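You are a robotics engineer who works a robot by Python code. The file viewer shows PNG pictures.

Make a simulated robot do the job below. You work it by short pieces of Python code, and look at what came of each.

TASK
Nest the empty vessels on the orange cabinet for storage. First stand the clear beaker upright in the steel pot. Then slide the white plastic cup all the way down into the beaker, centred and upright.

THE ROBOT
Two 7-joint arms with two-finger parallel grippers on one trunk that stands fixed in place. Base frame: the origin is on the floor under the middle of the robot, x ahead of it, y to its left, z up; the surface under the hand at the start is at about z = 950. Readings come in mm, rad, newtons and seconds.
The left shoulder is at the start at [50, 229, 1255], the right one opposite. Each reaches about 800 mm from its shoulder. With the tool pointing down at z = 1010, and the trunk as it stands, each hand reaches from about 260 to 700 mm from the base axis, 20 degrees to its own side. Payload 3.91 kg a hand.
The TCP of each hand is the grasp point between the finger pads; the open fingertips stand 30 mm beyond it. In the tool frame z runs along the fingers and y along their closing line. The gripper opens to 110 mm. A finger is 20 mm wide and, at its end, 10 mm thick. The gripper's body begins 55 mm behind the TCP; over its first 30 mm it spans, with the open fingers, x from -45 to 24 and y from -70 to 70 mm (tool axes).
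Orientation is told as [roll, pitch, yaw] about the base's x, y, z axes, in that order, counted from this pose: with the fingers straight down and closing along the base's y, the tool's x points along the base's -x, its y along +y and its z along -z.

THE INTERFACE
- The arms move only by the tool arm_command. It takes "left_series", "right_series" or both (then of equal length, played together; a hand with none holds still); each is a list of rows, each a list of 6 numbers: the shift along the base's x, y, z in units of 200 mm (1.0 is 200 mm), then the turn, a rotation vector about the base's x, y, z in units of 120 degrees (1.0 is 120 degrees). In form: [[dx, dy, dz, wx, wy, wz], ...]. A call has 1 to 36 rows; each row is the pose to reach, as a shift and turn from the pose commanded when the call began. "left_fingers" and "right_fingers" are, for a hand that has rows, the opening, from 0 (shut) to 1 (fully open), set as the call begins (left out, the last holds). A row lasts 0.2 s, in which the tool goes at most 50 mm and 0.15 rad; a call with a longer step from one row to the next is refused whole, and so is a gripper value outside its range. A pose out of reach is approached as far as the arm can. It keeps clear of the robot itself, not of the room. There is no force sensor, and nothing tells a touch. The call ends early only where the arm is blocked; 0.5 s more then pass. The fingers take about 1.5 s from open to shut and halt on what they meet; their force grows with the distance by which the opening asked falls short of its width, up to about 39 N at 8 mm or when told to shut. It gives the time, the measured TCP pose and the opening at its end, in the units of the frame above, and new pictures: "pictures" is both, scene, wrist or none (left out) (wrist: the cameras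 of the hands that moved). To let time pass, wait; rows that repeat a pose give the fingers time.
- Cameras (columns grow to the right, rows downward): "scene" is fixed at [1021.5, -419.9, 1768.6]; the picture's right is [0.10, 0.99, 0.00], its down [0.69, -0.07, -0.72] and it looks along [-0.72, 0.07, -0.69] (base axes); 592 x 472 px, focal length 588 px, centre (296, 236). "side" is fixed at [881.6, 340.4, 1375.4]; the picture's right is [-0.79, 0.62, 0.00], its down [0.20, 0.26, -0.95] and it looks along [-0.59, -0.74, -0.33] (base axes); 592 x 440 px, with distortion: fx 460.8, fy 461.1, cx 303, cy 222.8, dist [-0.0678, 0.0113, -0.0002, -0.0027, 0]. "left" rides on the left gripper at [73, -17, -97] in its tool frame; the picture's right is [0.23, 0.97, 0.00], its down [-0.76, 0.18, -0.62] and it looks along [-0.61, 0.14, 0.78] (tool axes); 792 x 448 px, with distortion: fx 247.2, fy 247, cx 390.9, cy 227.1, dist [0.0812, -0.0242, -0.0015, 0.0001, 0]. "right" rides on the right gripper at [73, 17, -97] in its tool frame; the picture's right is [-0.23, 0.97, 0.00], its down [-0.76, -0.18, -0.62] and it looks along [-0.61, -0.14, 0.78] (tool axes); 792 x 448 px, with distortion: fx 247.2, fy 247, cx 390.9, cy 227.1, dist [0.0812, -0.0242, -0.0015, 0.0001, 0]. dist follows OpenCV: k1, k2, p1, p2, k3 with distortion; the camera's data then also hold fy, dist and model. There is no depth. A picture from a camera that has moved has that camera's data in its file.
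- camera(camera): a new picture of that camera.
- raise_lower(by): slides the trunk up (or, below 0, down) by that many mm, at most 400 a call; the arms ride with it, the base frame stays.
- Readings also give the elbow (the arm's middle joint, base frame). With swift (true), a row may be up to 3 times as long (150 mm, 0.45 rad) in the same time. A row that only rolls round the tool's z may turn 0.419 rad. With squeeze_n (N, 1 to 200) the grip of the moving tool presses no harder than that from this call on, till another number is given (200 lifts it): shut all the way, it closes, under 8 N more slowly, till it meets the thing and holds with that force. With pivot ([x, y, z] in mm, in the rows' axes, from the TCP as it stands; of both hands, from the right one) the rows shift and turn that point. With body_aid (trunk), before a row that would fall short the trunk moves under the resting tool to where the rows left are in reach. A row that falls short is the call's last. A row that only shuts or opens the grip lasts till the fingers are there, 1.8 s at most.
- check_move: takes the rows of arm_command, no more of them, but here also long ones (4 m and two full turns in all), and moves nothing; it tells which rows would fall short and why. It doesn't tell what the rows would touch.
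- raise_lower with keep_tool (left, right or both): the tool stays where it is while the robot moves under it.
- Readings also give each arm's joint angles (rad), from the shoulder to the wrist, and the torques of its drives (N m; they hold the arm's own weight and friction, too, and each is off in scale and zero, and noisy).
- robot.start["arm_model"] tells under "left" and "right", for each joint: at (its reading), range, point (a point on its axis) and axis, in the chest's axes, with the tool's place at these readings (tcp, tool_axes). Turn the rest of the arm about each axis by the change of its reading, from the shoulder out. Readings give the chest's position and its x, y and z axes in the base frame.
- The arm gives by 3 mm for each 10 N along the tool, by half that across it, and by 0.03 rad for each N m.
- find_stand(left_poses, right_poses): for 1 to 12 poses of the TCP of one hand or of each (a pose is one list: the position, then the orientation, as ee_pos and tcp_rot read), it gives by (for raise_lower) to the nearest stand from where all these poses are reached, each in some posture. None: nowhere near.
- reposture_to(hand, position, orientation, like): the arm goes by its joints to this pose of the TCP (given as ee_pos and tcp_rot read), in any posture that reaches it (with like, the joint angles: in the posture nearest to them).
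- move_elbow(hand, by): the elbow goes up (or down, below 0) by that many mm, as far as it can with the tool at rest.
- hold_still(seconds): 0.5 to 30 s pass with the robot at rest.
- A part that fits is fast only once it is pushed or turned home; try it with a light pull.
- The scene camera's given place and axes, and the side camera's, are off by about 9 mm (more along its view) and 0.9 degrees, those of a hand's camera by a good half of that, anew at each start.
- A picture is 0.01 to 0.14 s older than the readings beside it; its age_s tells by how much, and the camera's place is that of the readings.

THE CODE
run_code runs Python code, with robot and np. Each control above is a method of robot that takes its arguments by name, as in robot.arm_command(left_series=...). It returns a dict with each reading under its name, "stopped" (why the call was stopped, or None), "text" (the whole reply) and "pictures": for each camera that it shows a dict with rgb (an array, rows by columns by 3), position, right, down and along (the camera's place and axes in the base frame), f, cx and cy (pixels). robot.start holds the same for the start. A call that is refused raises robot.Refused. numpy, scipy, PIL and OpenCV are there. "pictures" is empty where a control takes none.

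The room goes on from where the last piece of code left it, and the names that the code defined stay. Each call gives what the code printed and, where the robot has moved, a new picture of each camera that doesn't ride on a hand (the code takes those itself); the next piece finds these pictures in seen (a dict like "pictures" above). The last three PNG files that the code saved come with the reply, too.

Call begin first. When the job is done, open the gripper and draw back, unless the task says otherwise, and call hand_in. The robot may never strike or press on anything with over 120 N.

Request:
begin()

```text
The code runs in /workdir/runs/start0.
time: 0.0
left_ee_pos: [351.3, -30.0, 1335.5]
left_tcp_rot: [0.0, 0.0, 0.0]
left_finger_gap: 109.7
left_joint angles: [2.079, 0.115, -1.286, 1.466, -1.072, 1.925, -1.625]
left_joint torques: [11.02, 1.48, 3.99, -2.88, -0.06, 0.0, 0.04]
left_elbow: [316.0, 246.0, 1412.1]
right_ee_pos: [246.1, -335.6, 1251.3]
right_tcp_rot: [0.001, 0.0, 0.0]
right_finger_gap: 109.8
right_joint angles: [0.415, 1.883, 0.208, 2.281, -0.916, 1.826, -2.379]
right_joint torques: [3.27, 7.77, 4.35, -2.71, 0.02, -0.05, -0.02]
right_elbow: [26.6, -523.2, 1352.6]
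trunk travel left (down, up): [-475.0, 28.0]
chest position: [0.2, 0.7, 1254.9]
chest axes: [[1.0, 0.0, 0.0], [0.0, 1.0, 0.0], [0.0, 0.0, 1.0]]
at 0 s; pictures: scene, side
```

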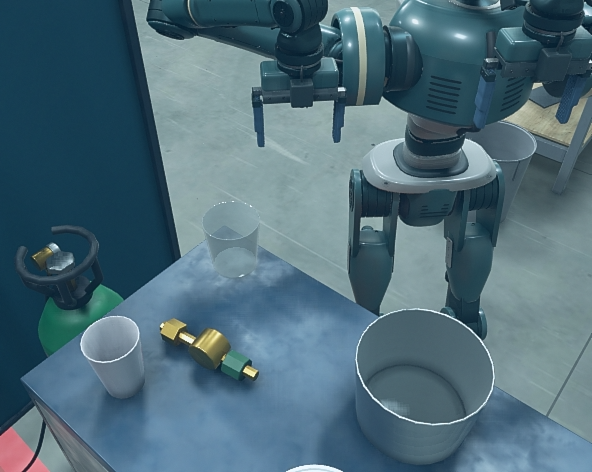

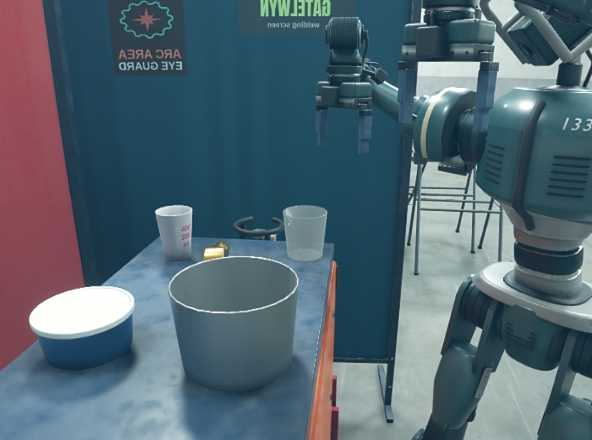

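```python
from PIL import Image
import cv2, json
print(robot.start.keys())
print(robot.start['text'])
print(robot.start['arm_model'])
def save(p,name,scale=2,crop=None):
    a=p['rgb'] if isinstance(p,dict) else p
    im=Image.fromarray(np.asarray(a).astype(np.uint8))
    if crop: im=im.crop(crop)
    im=im.resize((int(im.width*scale),int(im.height*scale)),Image.LANCZOS)
    im.save(name)
P0=robot.start['pictures']
for k,v in P0.items(): print(k,{kk:vv for kk,vv in v.items() if kk!='rgb'})
r=robot.camera(camera='right'); pr=r['pictures']['right']
print({kk:vv for kk,vv in pr.items() if kk!='rgb'})
save(P0['scene'],'scene.png',2.5); save(P0['side'],'side.png',2.5); save(pr,'right.png',2)
```

```text
dict_keys(['stopped', 'text', 'time', 'left_ee_pos', 'left_tcp_rot', 'left_finger_gap', 'left_joint angles', 'left_joint torques', 'left_elbow', 'right_ee_pos', 'right_tcp_rot', 'right_finger_gap', 'right_joint angles', 'right_joint torques', 'right_elbow', 'trunk travel left (down, up)', 'chest position', 'chest axes', 'pictures', 'arm_model'])
time: 0.0
left_ee_pos: [351.3, -30.0, 1335.5]
left_tcp_rot: [0.0, 0.0, 0.0]
left_finger_gap: 109.7
left_joint angles: [2.079, 0.115, -1.286, 1.466, -1.072, 1.925, -1.625]
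left_joint torques: [11.02, 1.48, 3.99, -2.88, -0.06, 0.0, 0.04]
left_elbow: [316.0, 246.0, 1412.1]
right_ee_pos: [246.1, -335.6, 1251.3]
right_tcp_rot: [0.001, 0.0, 0.0]
right_finger_gap: 109.8
right_joint angles: [0.415, 1.883, 0.208, 2.281, -0.916, 1.826, -2.379]
right_joint torques: [3.27, 7.77, 4.35, -2.71, 0.02, -0.05, -0.02]
right_elbow: [26.6, -523.2, 1352.6]
trunk travel left (down, up): [-475.0, 28.0]
chest position: [0.2, 0.7, 1254.9]
chest axes: [[1.0, 0.0, 0.0], [0.0, 1.0, 0.0], [0.0, 0.0, 1.0]]
{'left': {'at': [2.07869, 0.11519, -1.28648, 1.46608, -1.07093, 1.92597, -1.62473], 'range': [[-1.15192, 2.96706], [-0.40143, 2.56563], [-2.56563, 2.56563], [0.03491, 2.51327], [-2.86234, 2.86234], [-2.00713, 2.00713], [-3.00197, 3.00197]], 'point': [[50.0, 164.6, 0.0], [50.0, 229.0, 0.0], [130.7, 239.7, 44.9], [318.3, 245.6, 155.7], [340.5, 160.0, 198.1], [350.9, -31.0, 269.0], [350.9, -31.0, 214.0]], 'axis': [[0.0, -1.0, 0.0], [-0.4864, 0.0, 0.8738], [-0.868, -0.1149, -0.4831], [0.495, -0.2787, -0.823], [-0.0509, 0.9362, -0.3477], [0.9985, 0.0543, -0.0002], [0.0002, 0.0, 1.0]], 'slides': [False, False, False, False, False, False, False], 'tcp': [350.9, -31.0, 79.0], 'tool_axes': [[-1.0, -0.0003, 0.0002], [-0.0003, 1.0, 0.0], [-0.0002, 0.0, -1.0]]}, 'right': {'at': [0.41609, 1.88338, 0.20839, 2.28132, -0.917, 1.82596, -2.37871], 'range': [[-1.15192, 2.96706], [-0.40143, 2.56563], [-2.56563, 2.56563], [0.03491, 2.51327], [-2.86234, 2.86234], [-2.00713, 2.00713], [-3.00197, 3.00197]], 'point': [[50.0, -164.6, 0.0], [50.0, -229.0, 0.0], [38.4, -317.5, 26.2], [27.8, -522.7, 98.7], [103.6, -472.1, 134.8], [246.3, -335.6, 186.3], [246.3, -335.6, 131.3]], 'axis': [[0.0, -1.0, 0.0], [-0.9147, 0.0, -0.4042], [-0.1243, -0.9515, 0.2813], [-0.5655, 0.3009, 0.7679], [0.6991, 0.6688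, 0.2528], [-0.6912, 0.7226, -0.0002], [0.0004, 0.0001, -1.0]], 'slides': [False, False, False, False, False, False, False], 'tcp': [246.3, -335.6, -3.7], 'tool_axes': [[-1.0, -0.0004, -0.0004], [-0.0004, 1.0, 0.0001], [0.0004, 0.0001, -1.0]]}}
scene {'position': array([1021.5, -419.9, 1768.6]), 'right': array([0.1017, 0.9948, 0.    ]), 'down': array([ 0.6873, -0.0703, -0.723 ]), 'along': array([-0.7192,  0.0735, -0.6909]), 'f': 588.3, 'cx': 296.0, 'cy': 236.0, 'age_s': 0.032}
right {'position': array([ 173.2, -319.9, 1349. ]), 'right': array([0.2276, 0.9737, 0.001 ]), 'down': array([ 0.7626, -0.1788,  0.6216]), 'along': array([ 0.6055, -0.1407, -0.7833]), 'f': 247.2, 'cx': 390.9, 'cy': 227.1, 'fy': 247.0, 'dist': array([ 0.0812, -0.0242, -0.0015,  0.0001,  0.    ]), 'model': 'radial', 'age_s': 0.042}
left {'position': array([ 277.8,  -47.7, 1431.6]), 'right': array([-2.264e-01,  9.741e-01,  5.000e-04]), 'down': array([0.7618, 0.1767, 0.6233]), 'along': array([ 0.607 ,  0.1415, -0.782 ]), 'f': 247.2, 'cx': 390.9, 'cy': 227.1, 'fy': 247.0, 'dist': array([ 0.0812, -0.0242, -0.0015,  0.0001,  0.    ]), 'model': 'radial', 'age_s': 0.021}
side {'position': array([ 881.6,  340.4, 1375.4]), 'right': array([-0.7854,  0.619 ,  0.    ]), 'down': array([ 0.2012,  0.2553, -0.9457]), 'along': array([-0.5854, -0.7428, -0.325 ]), 'f': 460.8, 'cx': 303.0, 'cy': 222.8, 'fy': 461.1, 'dist': array([-0.0678,  0.0113, -0.0002, -0.0027,  0.    ]), 'model': 'radial', 'age_s': 0.021}
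{'position': array([ 173.2, -319.9, 1349. ]), 'right': array([0.2276, 0.9737, 0.001 ]), 'down': array([ 0.7626, -0.1788,  0.6216]), 'along': array([ 0.6055, -0.1407, -0.7833]), 'f': 247.2, 'cx': 390.9, 'cy': 227.1, 'fy': 247.0, 'dist': array([ 0.0812, -0.0242, -0.0015,  0.0001,  0.    ]), 'model': 'radial', 'age_s': 0.042}
at 0 s; pictures: scene.png, side.png, right.png
```

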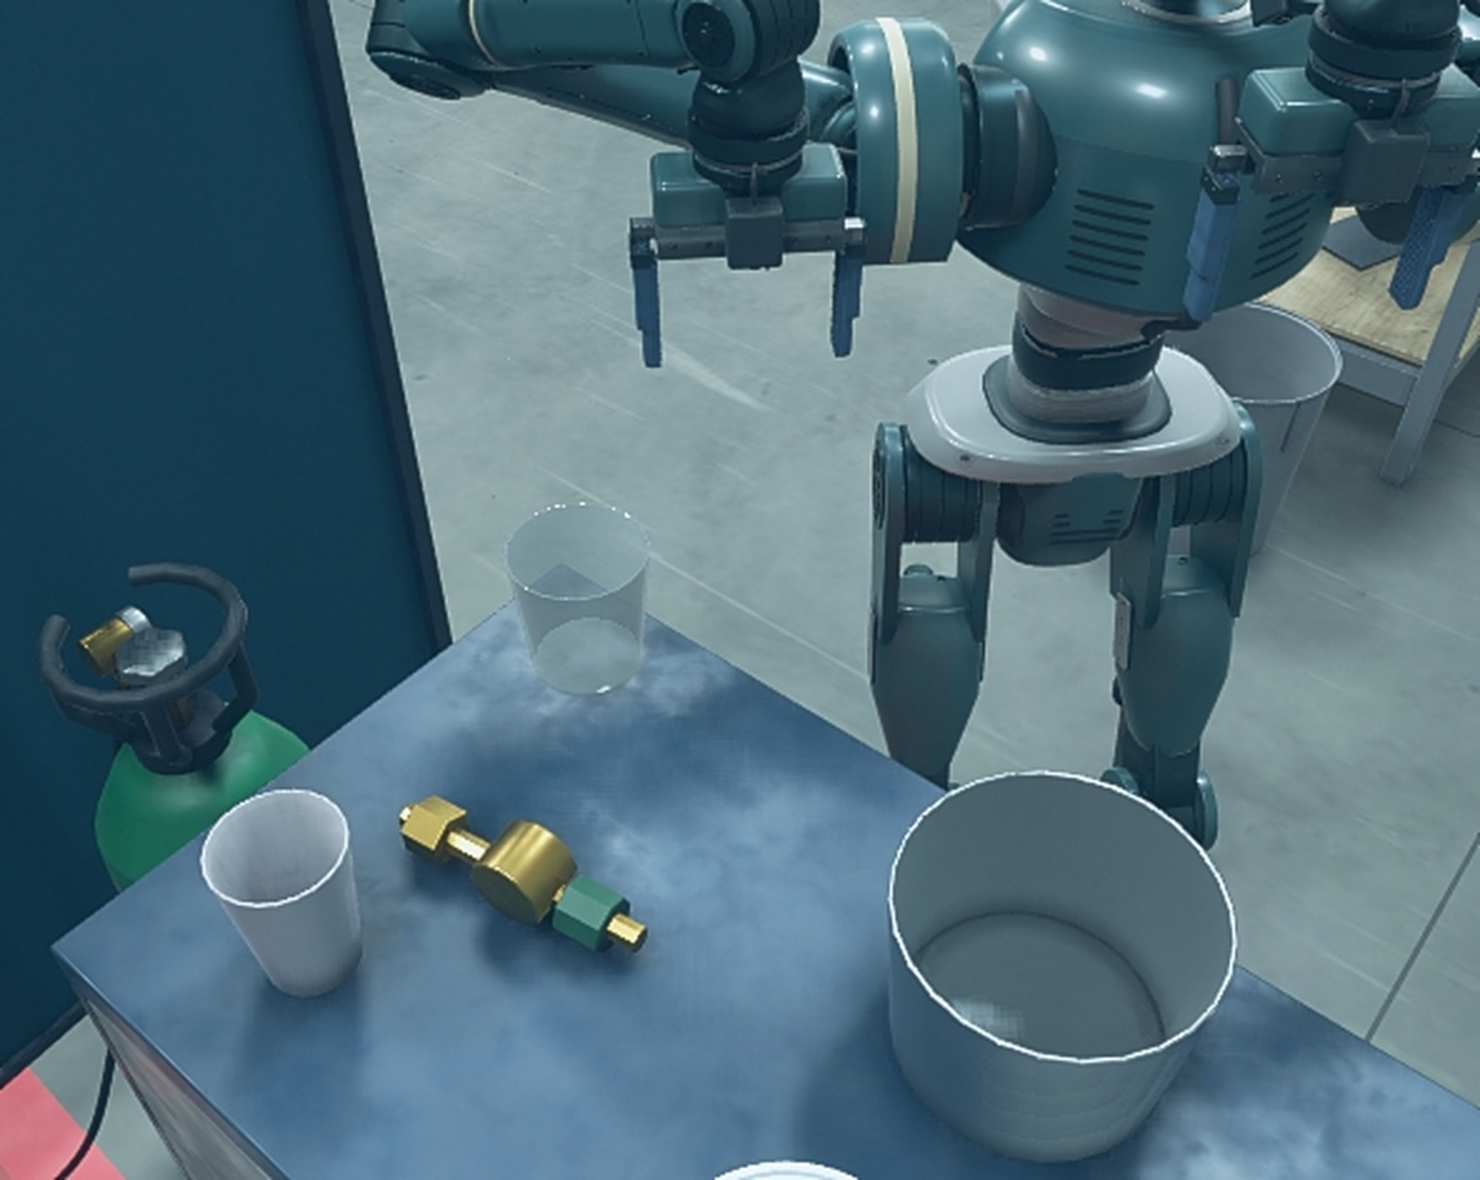

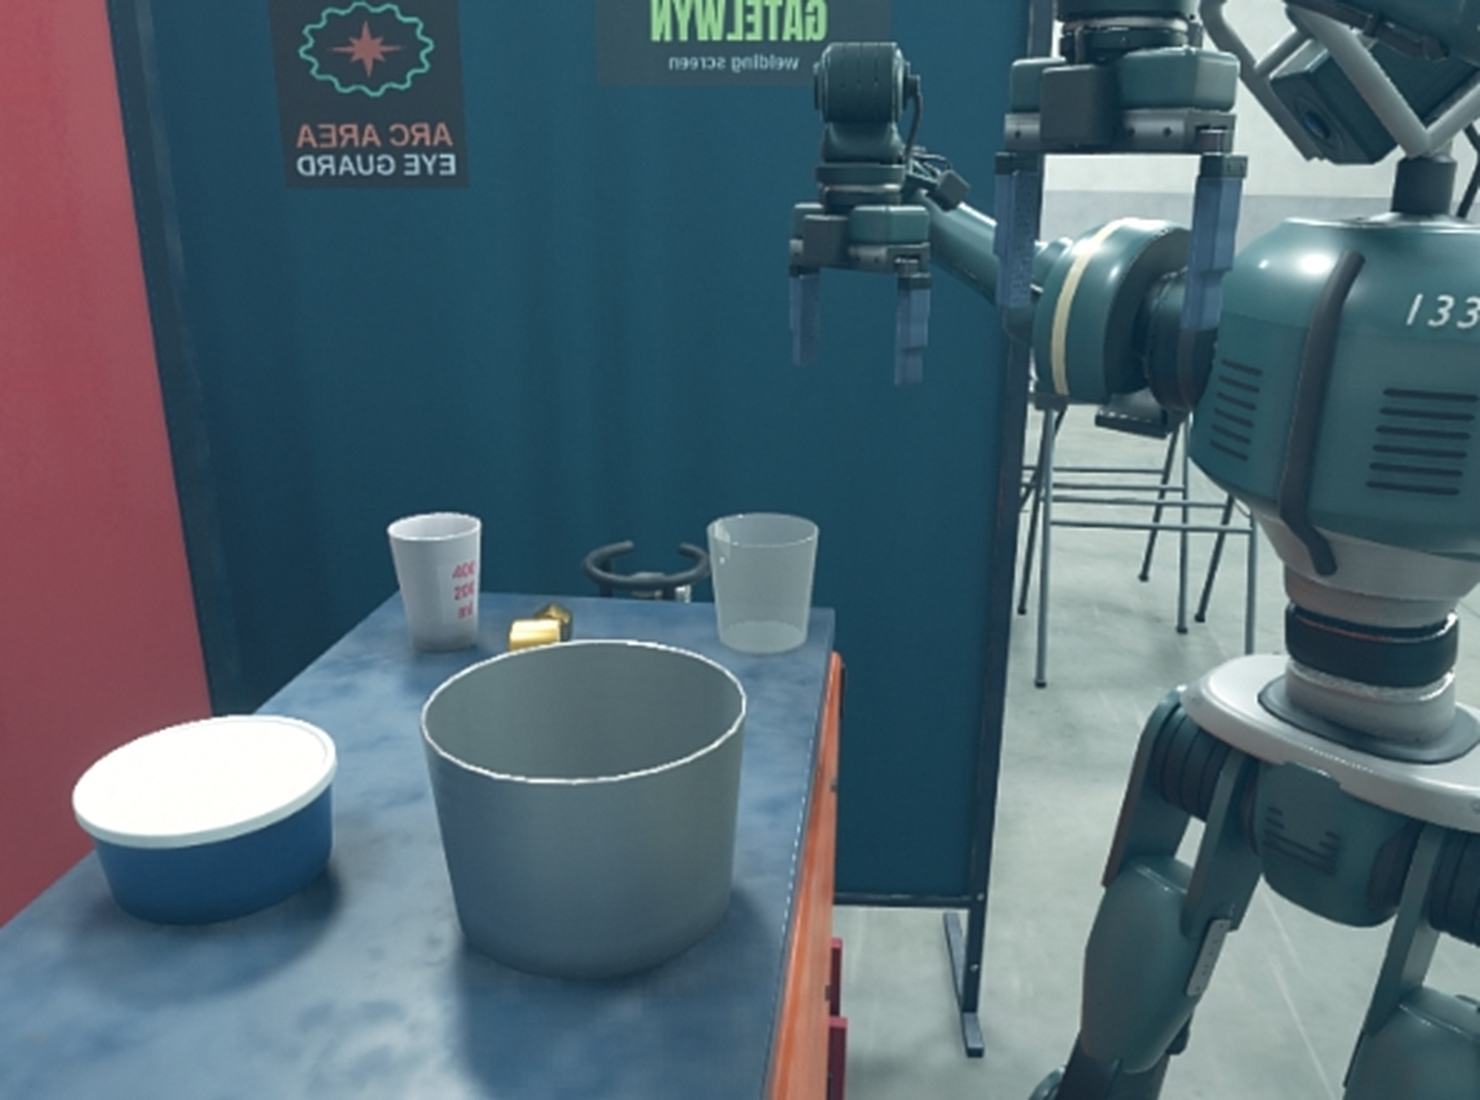

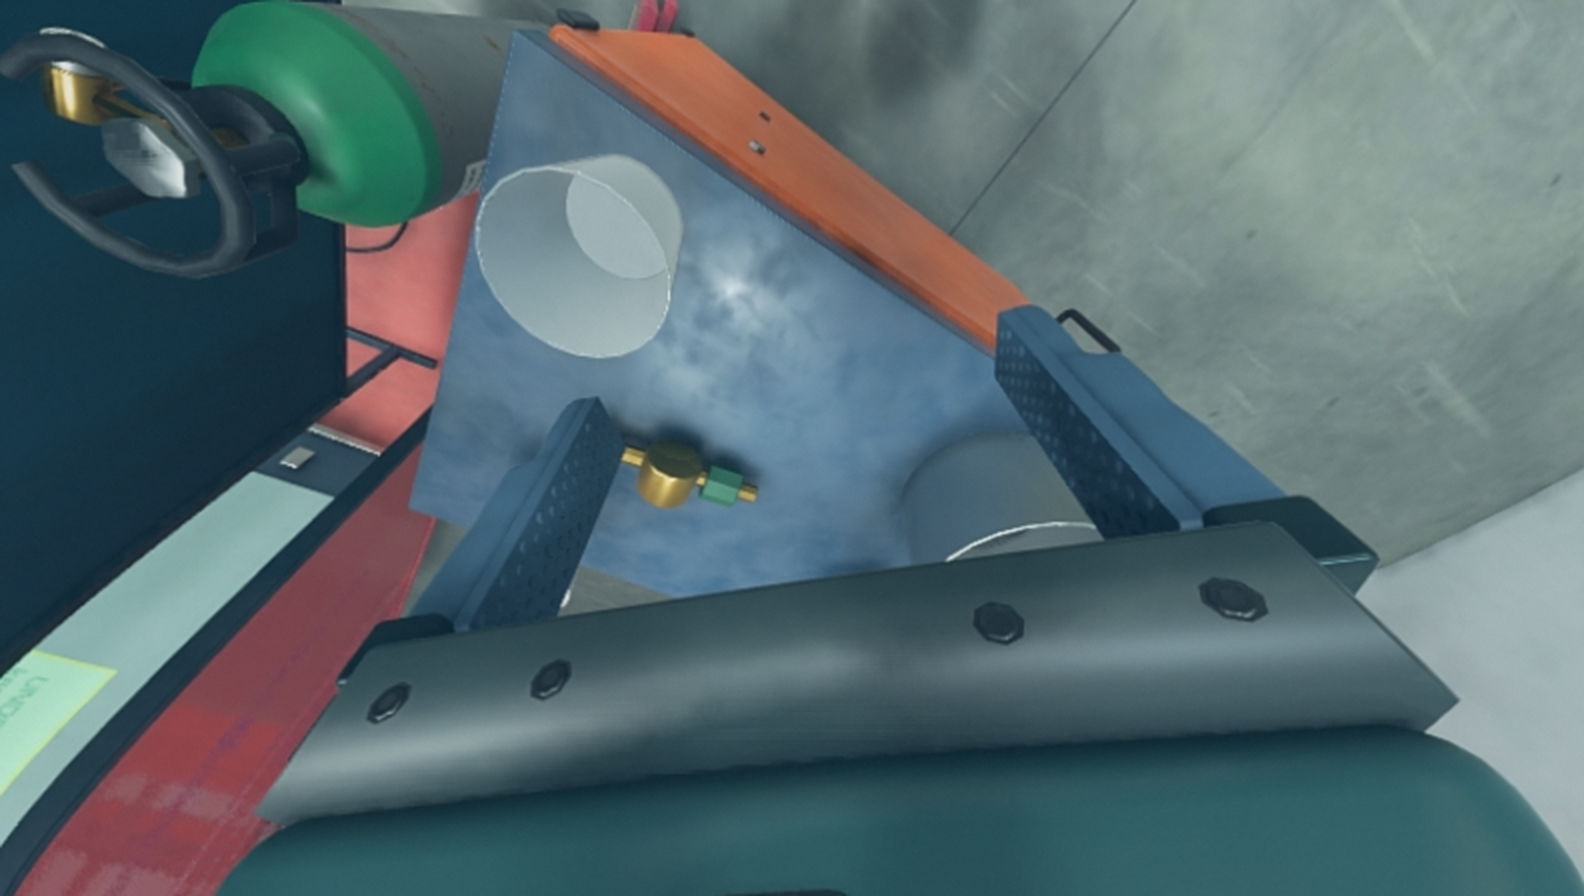

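```python
from scipy.optimize import least_squares
from scipy.spatial.transform import Rotation as Rot
def camK(c):
    K=np.array([[c['f'],0,c['cx']],[0,c.get('fy',c['f']),c['cy']],[0,0,1.]])
    d=np.array(c.get('dist',np.zeros(5)),float)
    R=np.array([c['right'],c['down'],c['along']],float)
    U,S,Vt=np.linalg.svd(R); R=U@Vt
    return K,d,R,np.array(c['position'],float)
def proj(c,X):
    K,d,R,p=camK(c); X=np.atleast_2d(X).astype(float)
    Y=(X-p)@R.T
    x=Y[:,0]/Y[:,2]; y=Y[:,1]/Y[:,2]; r2=x*x+y*y
    k=1+d[0]*r2+d[1]*r2**2+d[4]*r2**3
    xd=x*k+2*d[2]*x*y+d[3]*(r2+2*x*x); yd=y*k+d[2]*(r2+2*y*y)+2*d[3]*x*y
    return np.c_[K[0,0]*xd+K[0,2],K[1,1]*yd+K[1,2]]
def ray(c,uv):
    K,d,R,p=camK(c); uv=np.atleast_2d(uv).astype(float)
    n=cv2.undistortPointsIter(uv.reshape(-1,1,2),K,d,None,None,(3,100,1e-9)).reshape(-1,2)
    D=np.c_[n,np.ones(len(n))]@R
    return p,D/np.linalg.norm(D,axis=1,keepdims=True)
def onz(c,uv,z):
    p,D=ray(c,uv); t=(z-p[2])/D[:,2]; return p+D*t[:,None]
def tri(obs):
    A=np.zeros((3,3));b=np.zeros(3)
    for c,uv in obs:
        p,D=ray(c,uv);D=D[0];M=np.eye(3)-np.outer(D,D);A+=M;b+=M@p
    X=np.linalg.solve(A,b)
    return X,[np.round(proj(c,X)[0]-np.array(uv),1) for c,uv in obs]
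def S(u,v,s): return ((u+.5)/s-.5,(v+.5)/s-.5)
sc,sd=P0['scene'],P0['side']
print('corner near robot',tri([(sc,S(563,563,2.5)),(sd,S(834,608,2.5)),(pr,S(514,29,2))]))
print('corner far',tri([(sc,S(52,946,2.5)),(sd,S(394,594,2.5)),(pr,S(410,507,2))]))
print('beaker rim',tri([(sc,S(578,552,2.5)),(sd,S(763,529,2.5))]))
print('beaker bot',tri([(sc,S(588,656,2.5)),(sd,S(763,636,2.5)),(pr,S(624,217,2))]))
print('cup rim',tri([(sc,S(276,847,2.5)),(sd,S(435,526,2.5))]))
print('pot rim',tri([(sc,S(1062,912,2.5)),(sd,S(585,706,2.5))]))
print('right finger a',tri([(sc,S(652,365,2.5)),(sd,S(804,363,2.5))]))
print('right finger b',tri([(sc,S(841,355,2.5)),(sd,S(907,383,2.5))]))
```

```text
corner near robot (array([ 131.94073516, -475.4034788 ,  947.65968947]), [array([-0.1,  4.3]), array([ 2.3, -2.4]), array([-1.1,  0.2])])
corner far (array([ 464.58516376, -807.37566331,  944.31229244]), [array([-0.7,  8.1]), array([ 3.6, -3.1]), array([-0.2, -0. ])])
beaker rim (array([ 240.35766012, -458.09664022, 1057.70718419]), [array([-0.7,  4.2]), array([ 2.1, -2.4])])
beaker bot (array([ 239.52640658, -456.92097762,  949.18484376]), [array([0.3, 4. ]), array([ 2.6, -2. ]), array([-1.6,  0.9])])
cup rim (array([ 483.97942737, -638.38431924, 1062.44400242]), [array([-0.5,  4.7]), array([ 2.2, -2. ])])
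pot rim (array([ 582.15143072, -197.34411234, 1078.39982046]), [array([-0. ,  3.4]), array([ 2.3, -2.1])])
right finger a (array([ 244.92992504, -398.86665927, 1219.60059657]), [array([-0.9,  3.7]), array([ 1.7, -2.3])])
right finger b (array([ 245.2696772, -277.0345354, 1219.7480792]), [array([-0.9,  3.2]), array([ 1.7, -2.2])])
at 0 s; pictures: none, as the robot has not moved
```

```python
R0=np.diag([-1.,1,-1])
def rpy2R(rpy): return Rot.from_euler('xyz',rpy).as_matrix()@R0
def R2rpy(R): return Rot.from_matrix(R@R0.T).as_euler('xyz')
state={'last':robot.start}
cmd={h:[np.array(robot.start[h+'_ee_pos'],float),rpy2R(robot.start[h+'_tcp_rot'])] for h in ('left','right')}
def meas(h,r=None):
    r=r or state['last']; return np.array(r[h+'_ee_pos'],float),rpy2R(r[h+'_tcp_rot'])
def rows_to(h,pos,R=None,step=30,astep=0.12,ease=True):
    p0,Rc=cmd[h]; R=Rc if R is None else R
    d=np.array(pos,float)-p0; w=Rot.from_matrix(R@Rc.T).as_rotvec()
    n=max(1,int(np.ceil(max(np.linalg.norm(d)/step,np.linalg.norm(w)/astep))))
    if ease and n>=2:
        n=int(np.ceil(n*1.3))+1
        t=np.arange(1,n+1)/n
        s=0.5*t+0.5*(1-np.cos(np.pi*t))/2
    else: s=np.arange(1,n+1)/n
    return [list(np.r_[d*si/200,w*si/(2*np.pi/3)]) for si in s],R
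def show(r,h):
    print('t',r['time'],h,r[h+'_ee_pos'],r[h+'_tcp_rot'],'gap',r[h+'_finger_gap'],'stopped',r['stopped'],'chest',r['chest position'])
    print('   q',r[h+'_joint angles'],'elbow',r[h+'_elbow'],'tau',r[h+'_joint torques'])
def move(h,pos,R=None,step=30,astep=0.12,ease=True,hold=0,quiet=False,**kw):
    rows,R=rows_to(h,pos,R,step,astep,ease)
    rows+= [rows[-1]]*hold
    assert len(rows)<=36,len(rows)
    r=robot.arm_command(**{h+'_series':rows},**kw)
    state['last']=r
    if r['stopped']:
        print(r['text']); cmd[h]=list(meas(h,r))
    else: cmd[h]=[np.array(pos,float),R]
    if not quiet: show(r,h)
    return r
def check(h,pos,R=None):
    rows,R=rows_to(h,pos,R,45,0.14,False)
    r=robot.check_move(**{h+'_series':rows}); print(r['text']); return r
views=[]
def snap(cam,tag=None):
    r=robot.camera(camera=cam); c=dict(r['pictures'][cam]); c['cam']=cam; c['tag']=tag
    if cam in('left','right'): c['tcp']=meas(cam,r if (cam+'_ee_pos') in r else None)
    views.append(c); return c
def yaw(a): return rpy2R([0,0,np.radians(a)])
v=snap('right','start'); pl=snap('left','start'); save(pl,'left.png',2)
for pos,a in [((240,-457,1040),0),((484,-638,1050),0),((484,-638,1050),-45),((484,-638,1200),-45),((582,-197,1040),0),((582,-197,1220),0)]:
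    print(pos,a); check('right',pos,yaw(a))
```

```text
(240, -457, 1040) 0
every row is in reach
(484, -638, 1050) 0
right hand would fall short: row 7, 8, 9, 10 (row 7: joint 7 at its end (1 is at the shoulder); short by 42.0 mm and 0.0 rad; another posture of the arm reaches the last pose; with body_aid the robot looks for a place from which the rows are in reach)
(484, -638, 1050) -45
every row is in reach
(484, -638, 1200) -45
every row is in reach
(582, -197, 1040) 0
right hand would fall short: row 9, 10 (row 9: joint 1, 2 at its end (1 is at the shoulder); short by 19.0 mm and 0.0 rad; another posture of the arm reaches the last pose; with body_aid the robot looks for a place from which the rows are in reach)
(582, -197, 1220) 0
right hand would fall short: row 9 (row 9: joint 1, 2 at its end (1 is at the shoulder); short by 42.0 mm and 0.0 rad; another posture of the arm reaches the last pose; with body_aid the robot looks for a place from which the rows are in reach)
at 0 s; pictures: scene, side, left.png
```

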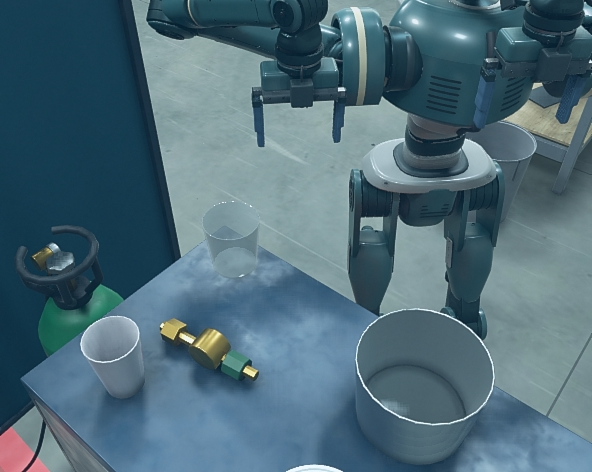

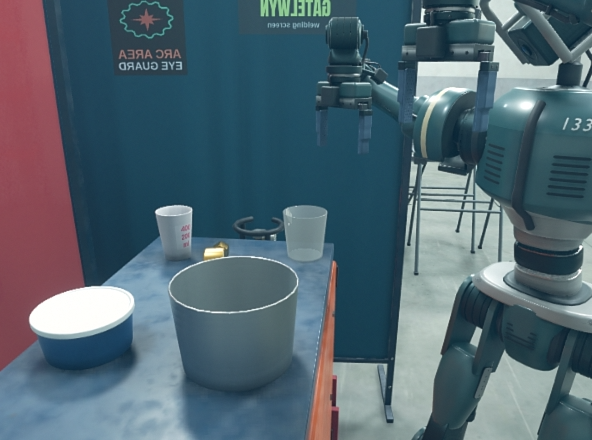

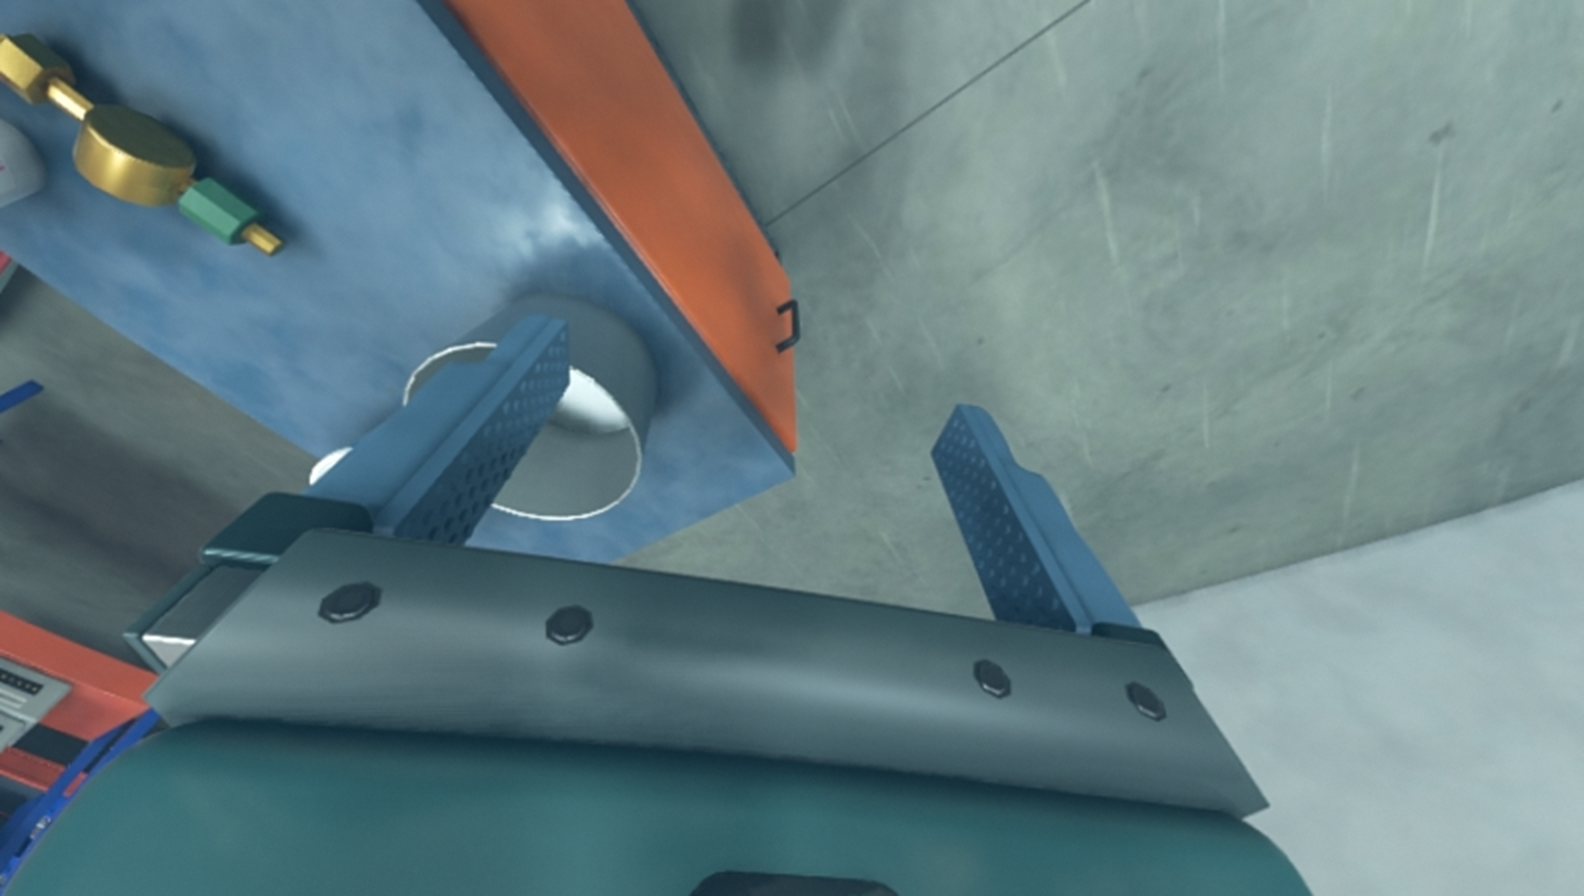

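```python
print('screen foot',onz(sd,[S(975,1055,2.5),S(952,915,2.5)],0))
print('screen floor line (scene)',onz(sc,[S(0,1085,2.5),S(80,1015,2.5)],150))
print('gas valve',tri([(sc,S(150,655,2.5)),(pr,S(150,155,2))]))
AM=robot.start['arm_model']
def fk(h,q,chest=None,full=False):
    m=AM[h]; T=np.eye(4); pts=[]
    for i in range(7):
        a=np.array(m['axis'][i]);a=a/np.linalg.norm(a);p=np.array(m['point'][i])
        pts.append(T[:3,:3]@p+T[:3,3])
        Rr=Rot.from_rotvec(a*(q[i]-m['at'][i])).as_matrix()
        Ti=np.eye(4);Ti[:3,:3]=Rr;Ti[:3,3]=p-Rr@p
        T=T@Ti
    ch=np.array(state['last']['chest position']) if chest is None else np.array(chest)
    pos=T[:3,:3]@np.array(m['tcp'])+T[:3,3]+ch
    R=T[:3,:3]@np.array(m['tool_axes']).T
    return (pos,R,np.array(pts)+ch) if full else (pos,R)
r=move('right',(270,-450,1180),yaw(-20))
v=snap('right','b1'); save(v,'a.png',2)
```

```text
screen foot [[-3.23027849e+02 -6.11728228e+02  2.27373675e-13]
 [-5.71612105e+02 -8.94659621e+02  0.00000000e+00]]
screen floor line (scene) [[   86.43622628 -1201.87091817   150.        ]
 [    1.75167303 -1128.38609888   150.        ]]
gas valve (array([ 131.33057681, -819.4419442 ,  883.20147006]), [array([1.5, 1.4]), array([-4. , -0.4])])
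t 2.0 right [270.7, -449.0, 1181.0] [-0.004, -0.002, -0.351] gap 109.8 stopped None chest [-0.5, -0.2, 1256.8]
   q [0.785, 1.998, -0.595, 2.128, -1.197, 1.609, -2.505] elbow [-19.9, -516.6, 1352.8] tau [2.11, 6.93, 6.02, -1.57, -0.09, 0.05, 0.03]
at 2 s; pictures: scene, side, a.png
```

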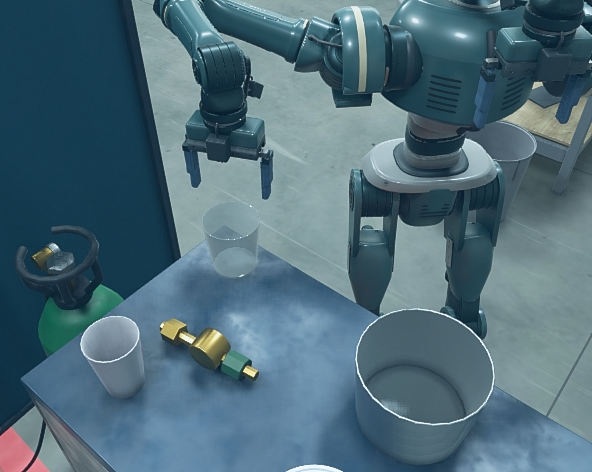

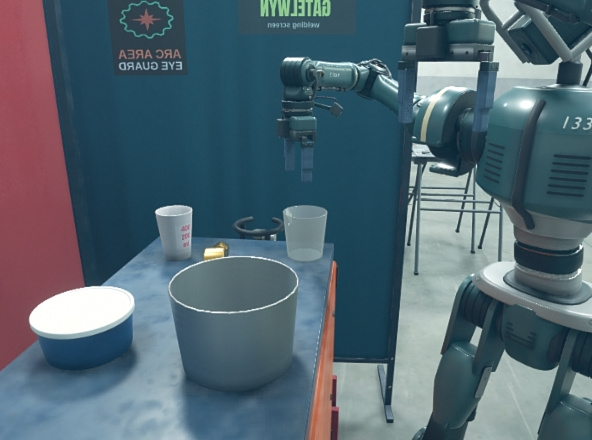

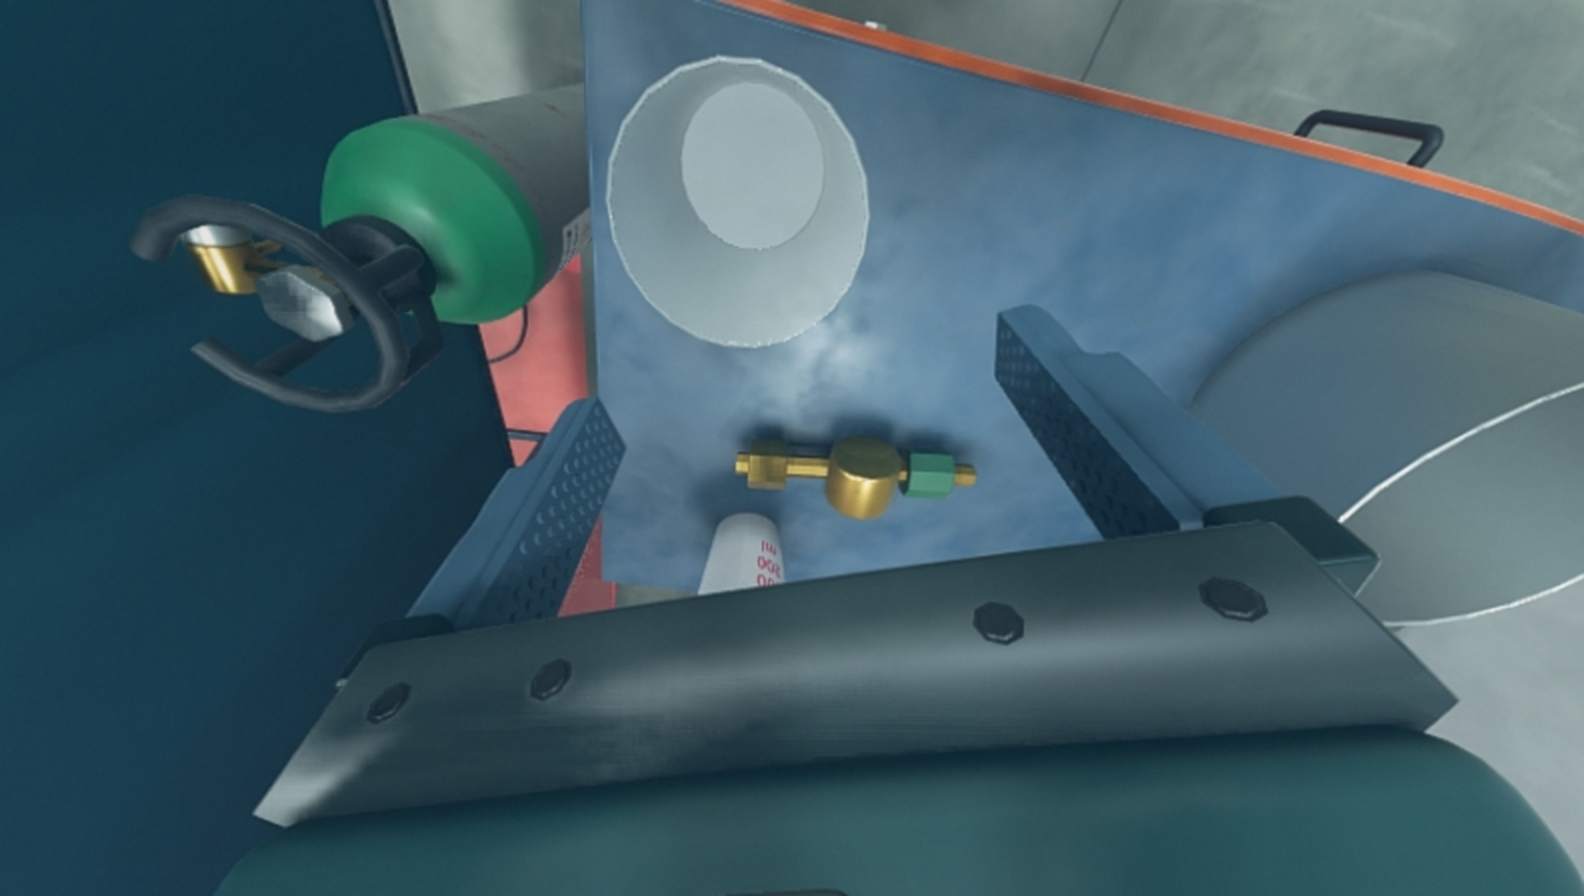

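```python
r=move('right',(250,-457,1125),yaw(-45)); v1=snap('right','b2')
r=move('right',(250,-470,1150),yaw(-110)); v2=snap('right','b3')
check('right',(484,-638,1170),yaw(-60))
r=move('right',(400,-570,1170),yaw(-60)); v3=snap('right','c0')
save(v1,'a.png',2);save(v2,'b.png',2);save(v3,'c.png',2)
```

```text
t 3.8 right [249.1, -457.9, 1124.2] [-0.001, 0.001, -0.786] gap 109.8 stopped None chest [-0.6, -0.1, 1256.8]
   q [0.778, 2.107, -0.834, 2.215, -1.258, 1.368, -2.136] elbow [-44.9, -503.6, 1369.0] tau [2.12, 7.71, 5.52, -1.24, 0.09, -0.1, 0.03]
t 7.2 right [249.9, -469.9, 1150.0] [-0.003, 0.0, -1.92] gap 109.8 stopped None chest [-0.6, -0.1, 1256.8]
   q [0.653, 2.204, -0.728, 2.152, -1.136, 1.335, -1.105] elbow [-44.3, -488.6, 1403.7] tau [1.33, 8.51, 5.47, -1.68, 0.04, -0.05, 0.01]
every row is in reach
t 10.1 right [400.2, -570.5, 1170.5] [0.002, -0.001, -1.045] gap 109.8 stopped None chest [-0.6, -0.0, 1258.0]
   q [-0.323, 1.929, 0.248, 1.358, -1.218, 1.552, -2.21] elbow [103.8, -515.3, 1358.9] tau [7.7, 12.55, 6.29, -1.69, 0.06, -0.13, -0.02]
at 10 s; pictures: scene, side, a.png, b.png, c.png
```

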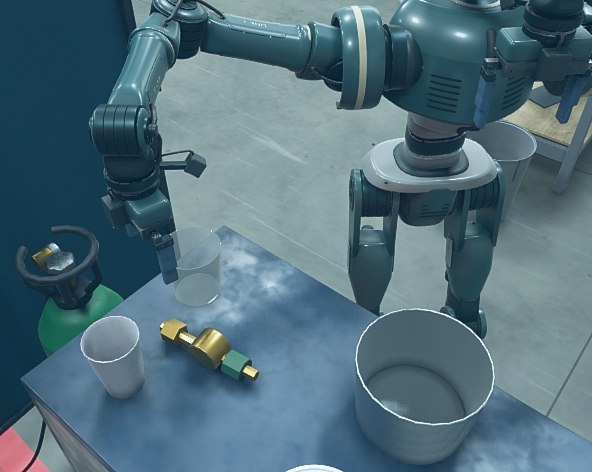

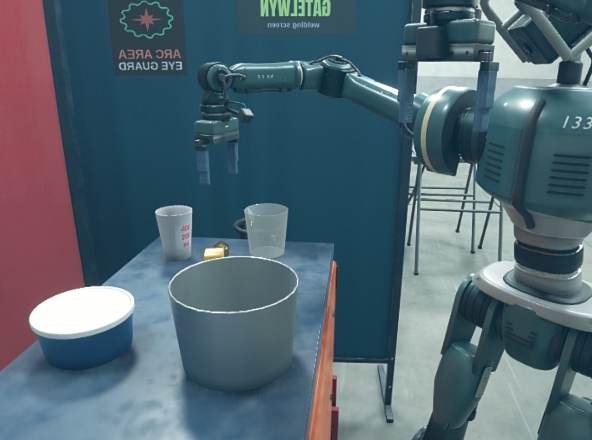

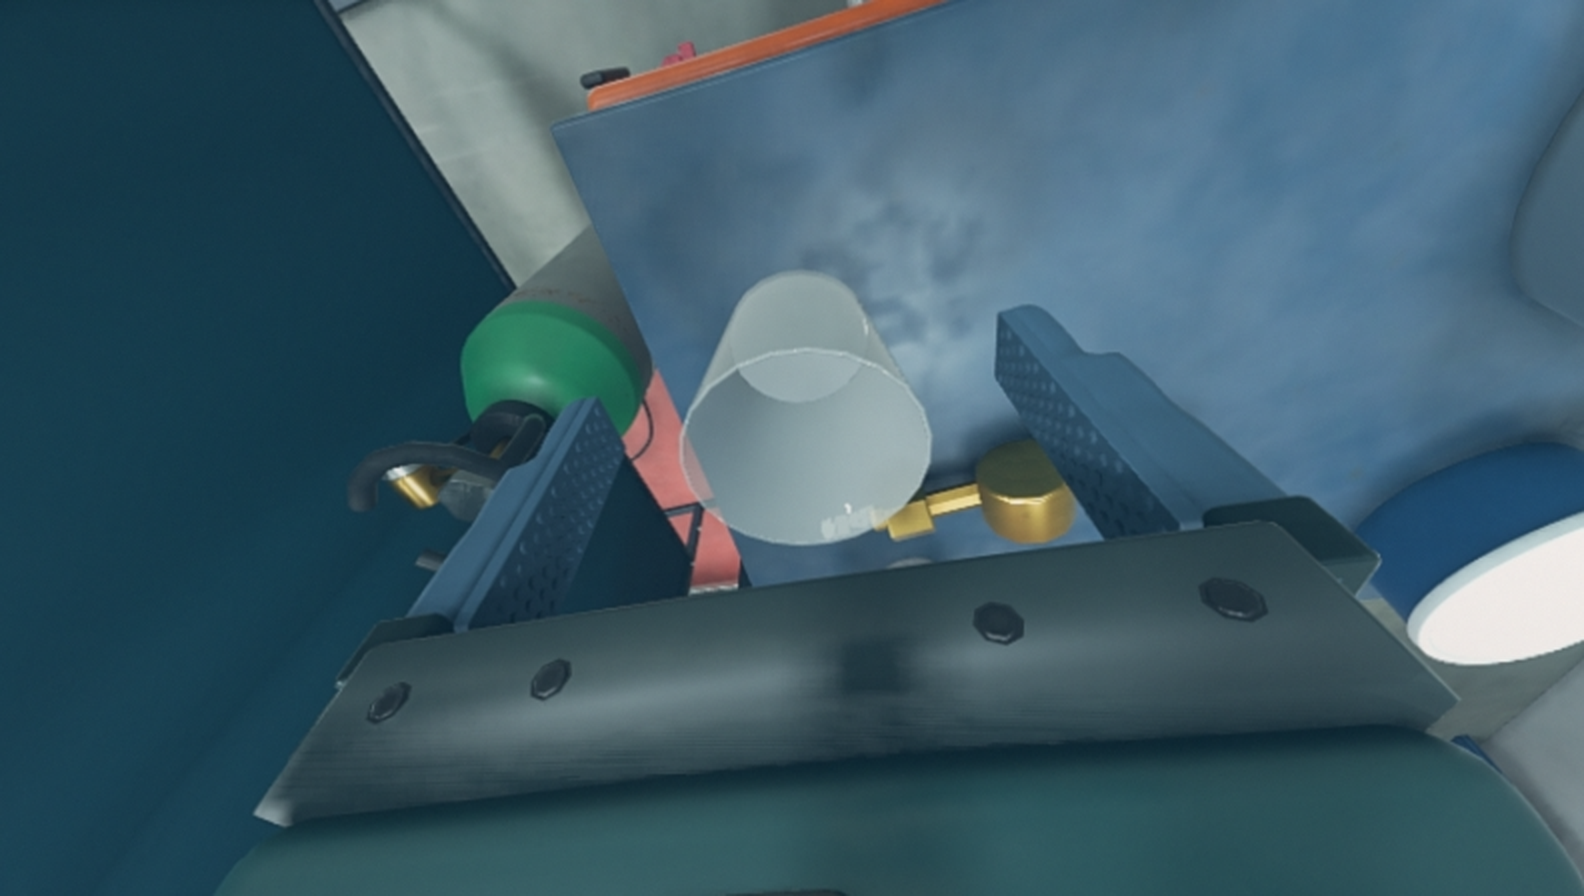

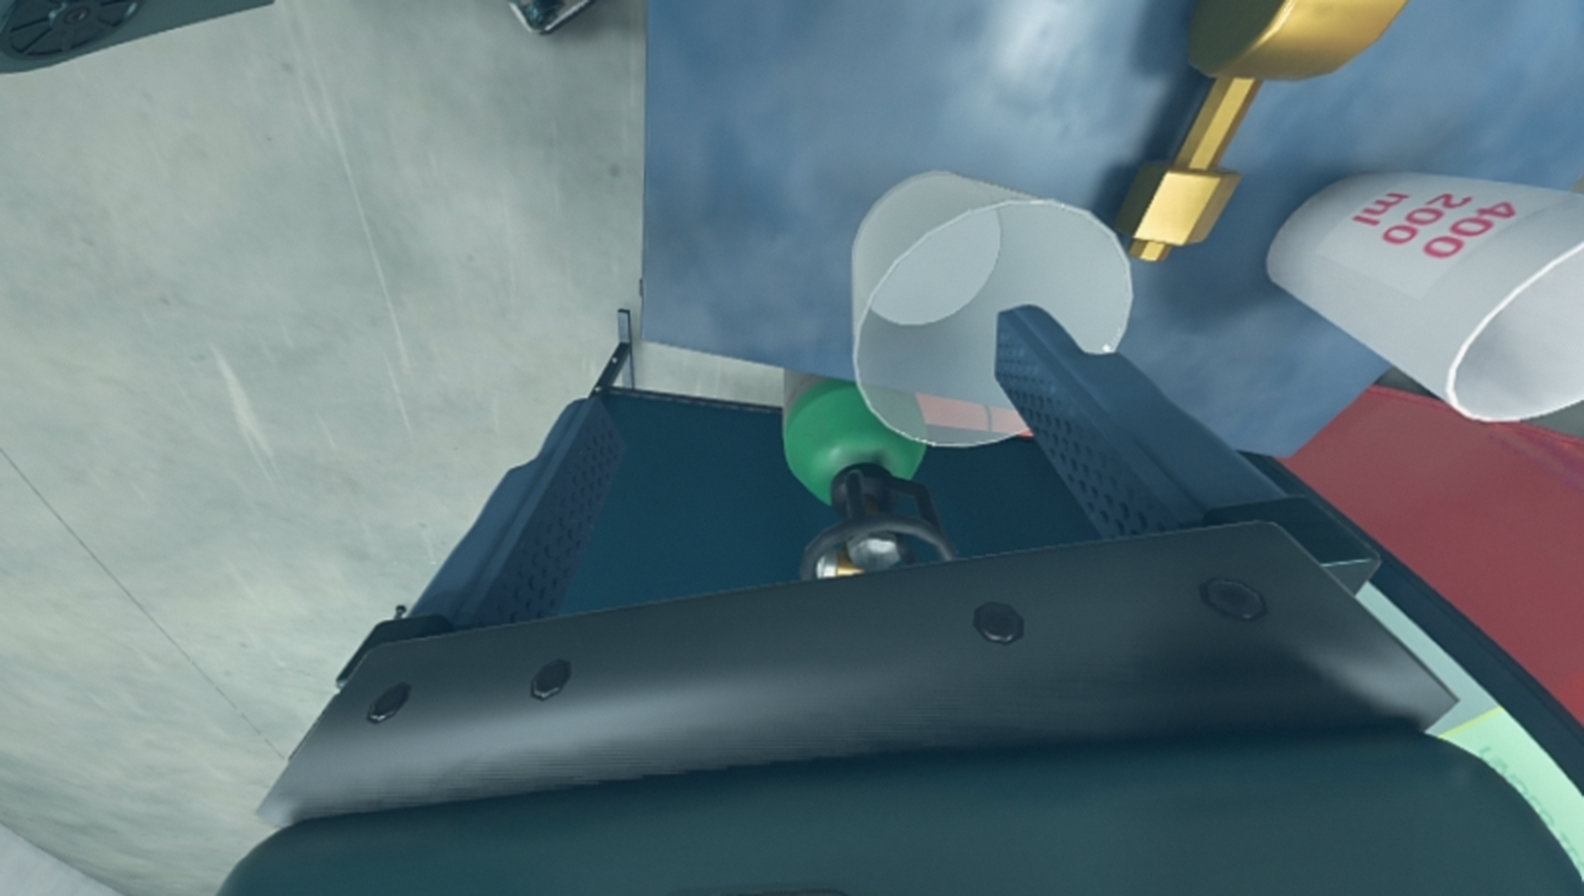

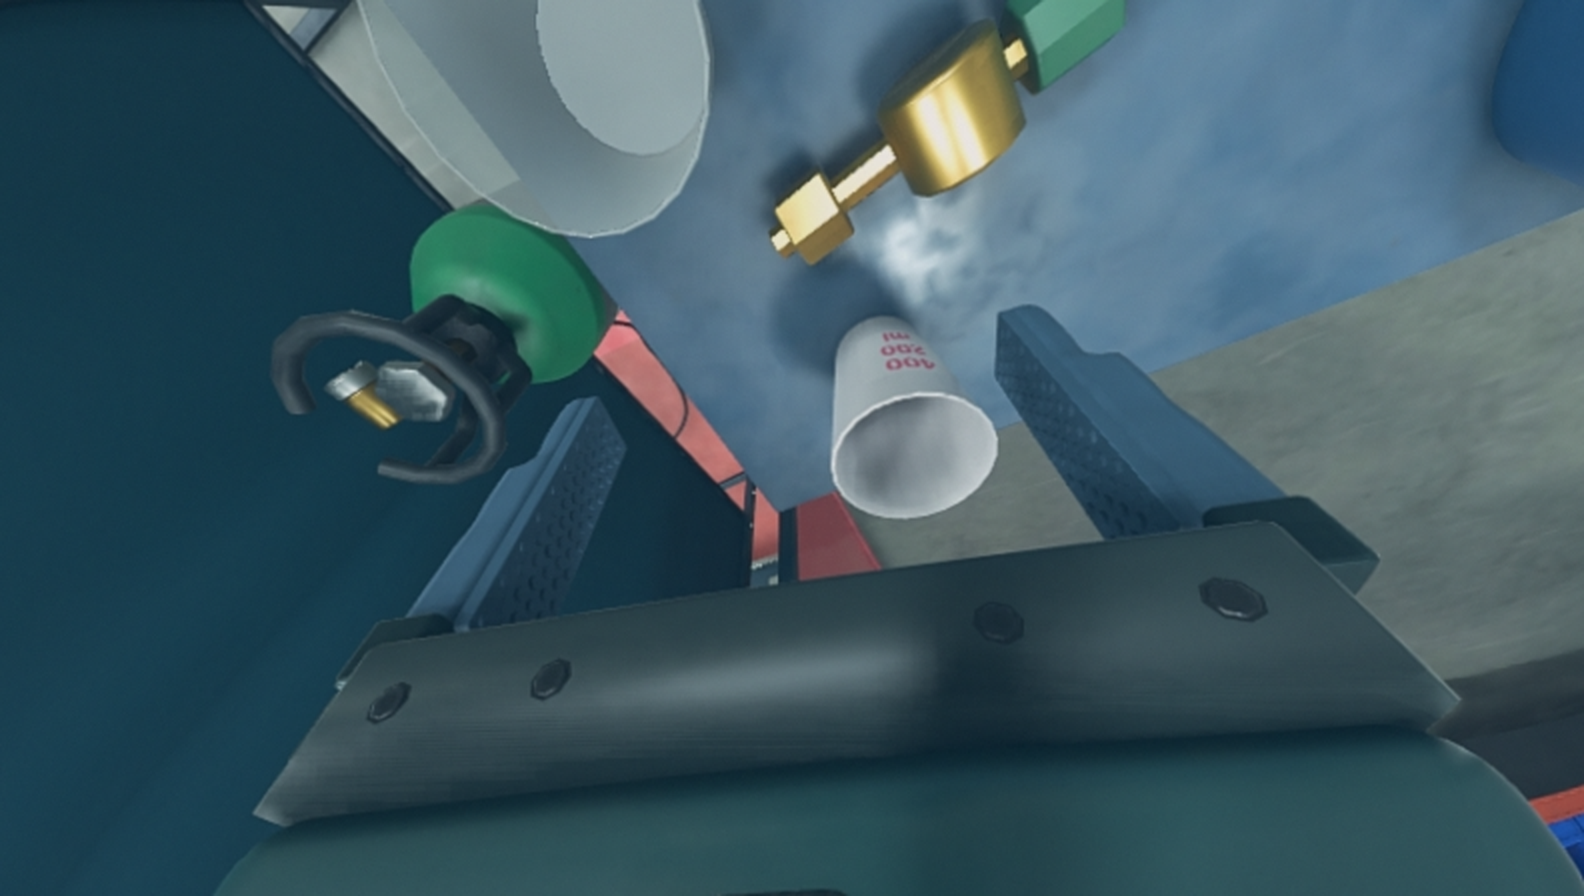

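```python
s1=snap('scene','m1'); d1=snap('side','m1')
r=robot.hold_still(seconds=2); state['last']=r
s2=snap('scene','m2'); d2=snap('side','m2')
df=np.abs(cv2.GaussianBlur(s1['rgb'].astype(float),(5,5),0)-cv2.GaussianBlur(s2['rgb'].astype(float),(5,5),0)).max(2)
print('max diff',df.max(),(df>20).sum())
print('beaker bot',tri([(s2,(197,290)),(d2,(265,251)),(v1,S(799,336,2))]))
print('beaker rim',tri([(d2,(266,209)),(v1,S(806,440,2))]))
save(s2,'a.png',4,(60,180,330,420)); save(d2,'b.png',5,(130,170,350,300))
```

```text
max diff 27.78125 9
beaker bot (array([ 298.36462632, -521.31510213,  943.23681325]), [array([4.2, 4. ]), array([7.1, 1.1]), array([-2.1, 17.3])])
beaker rim (array([ 301.8241189 , -516.00030434, 1045.39191856]), [array([5.2, 3.9]), array([ 2.5, 16. ])])
at 12 s; pictures: scene, side, a.png, b.png
```

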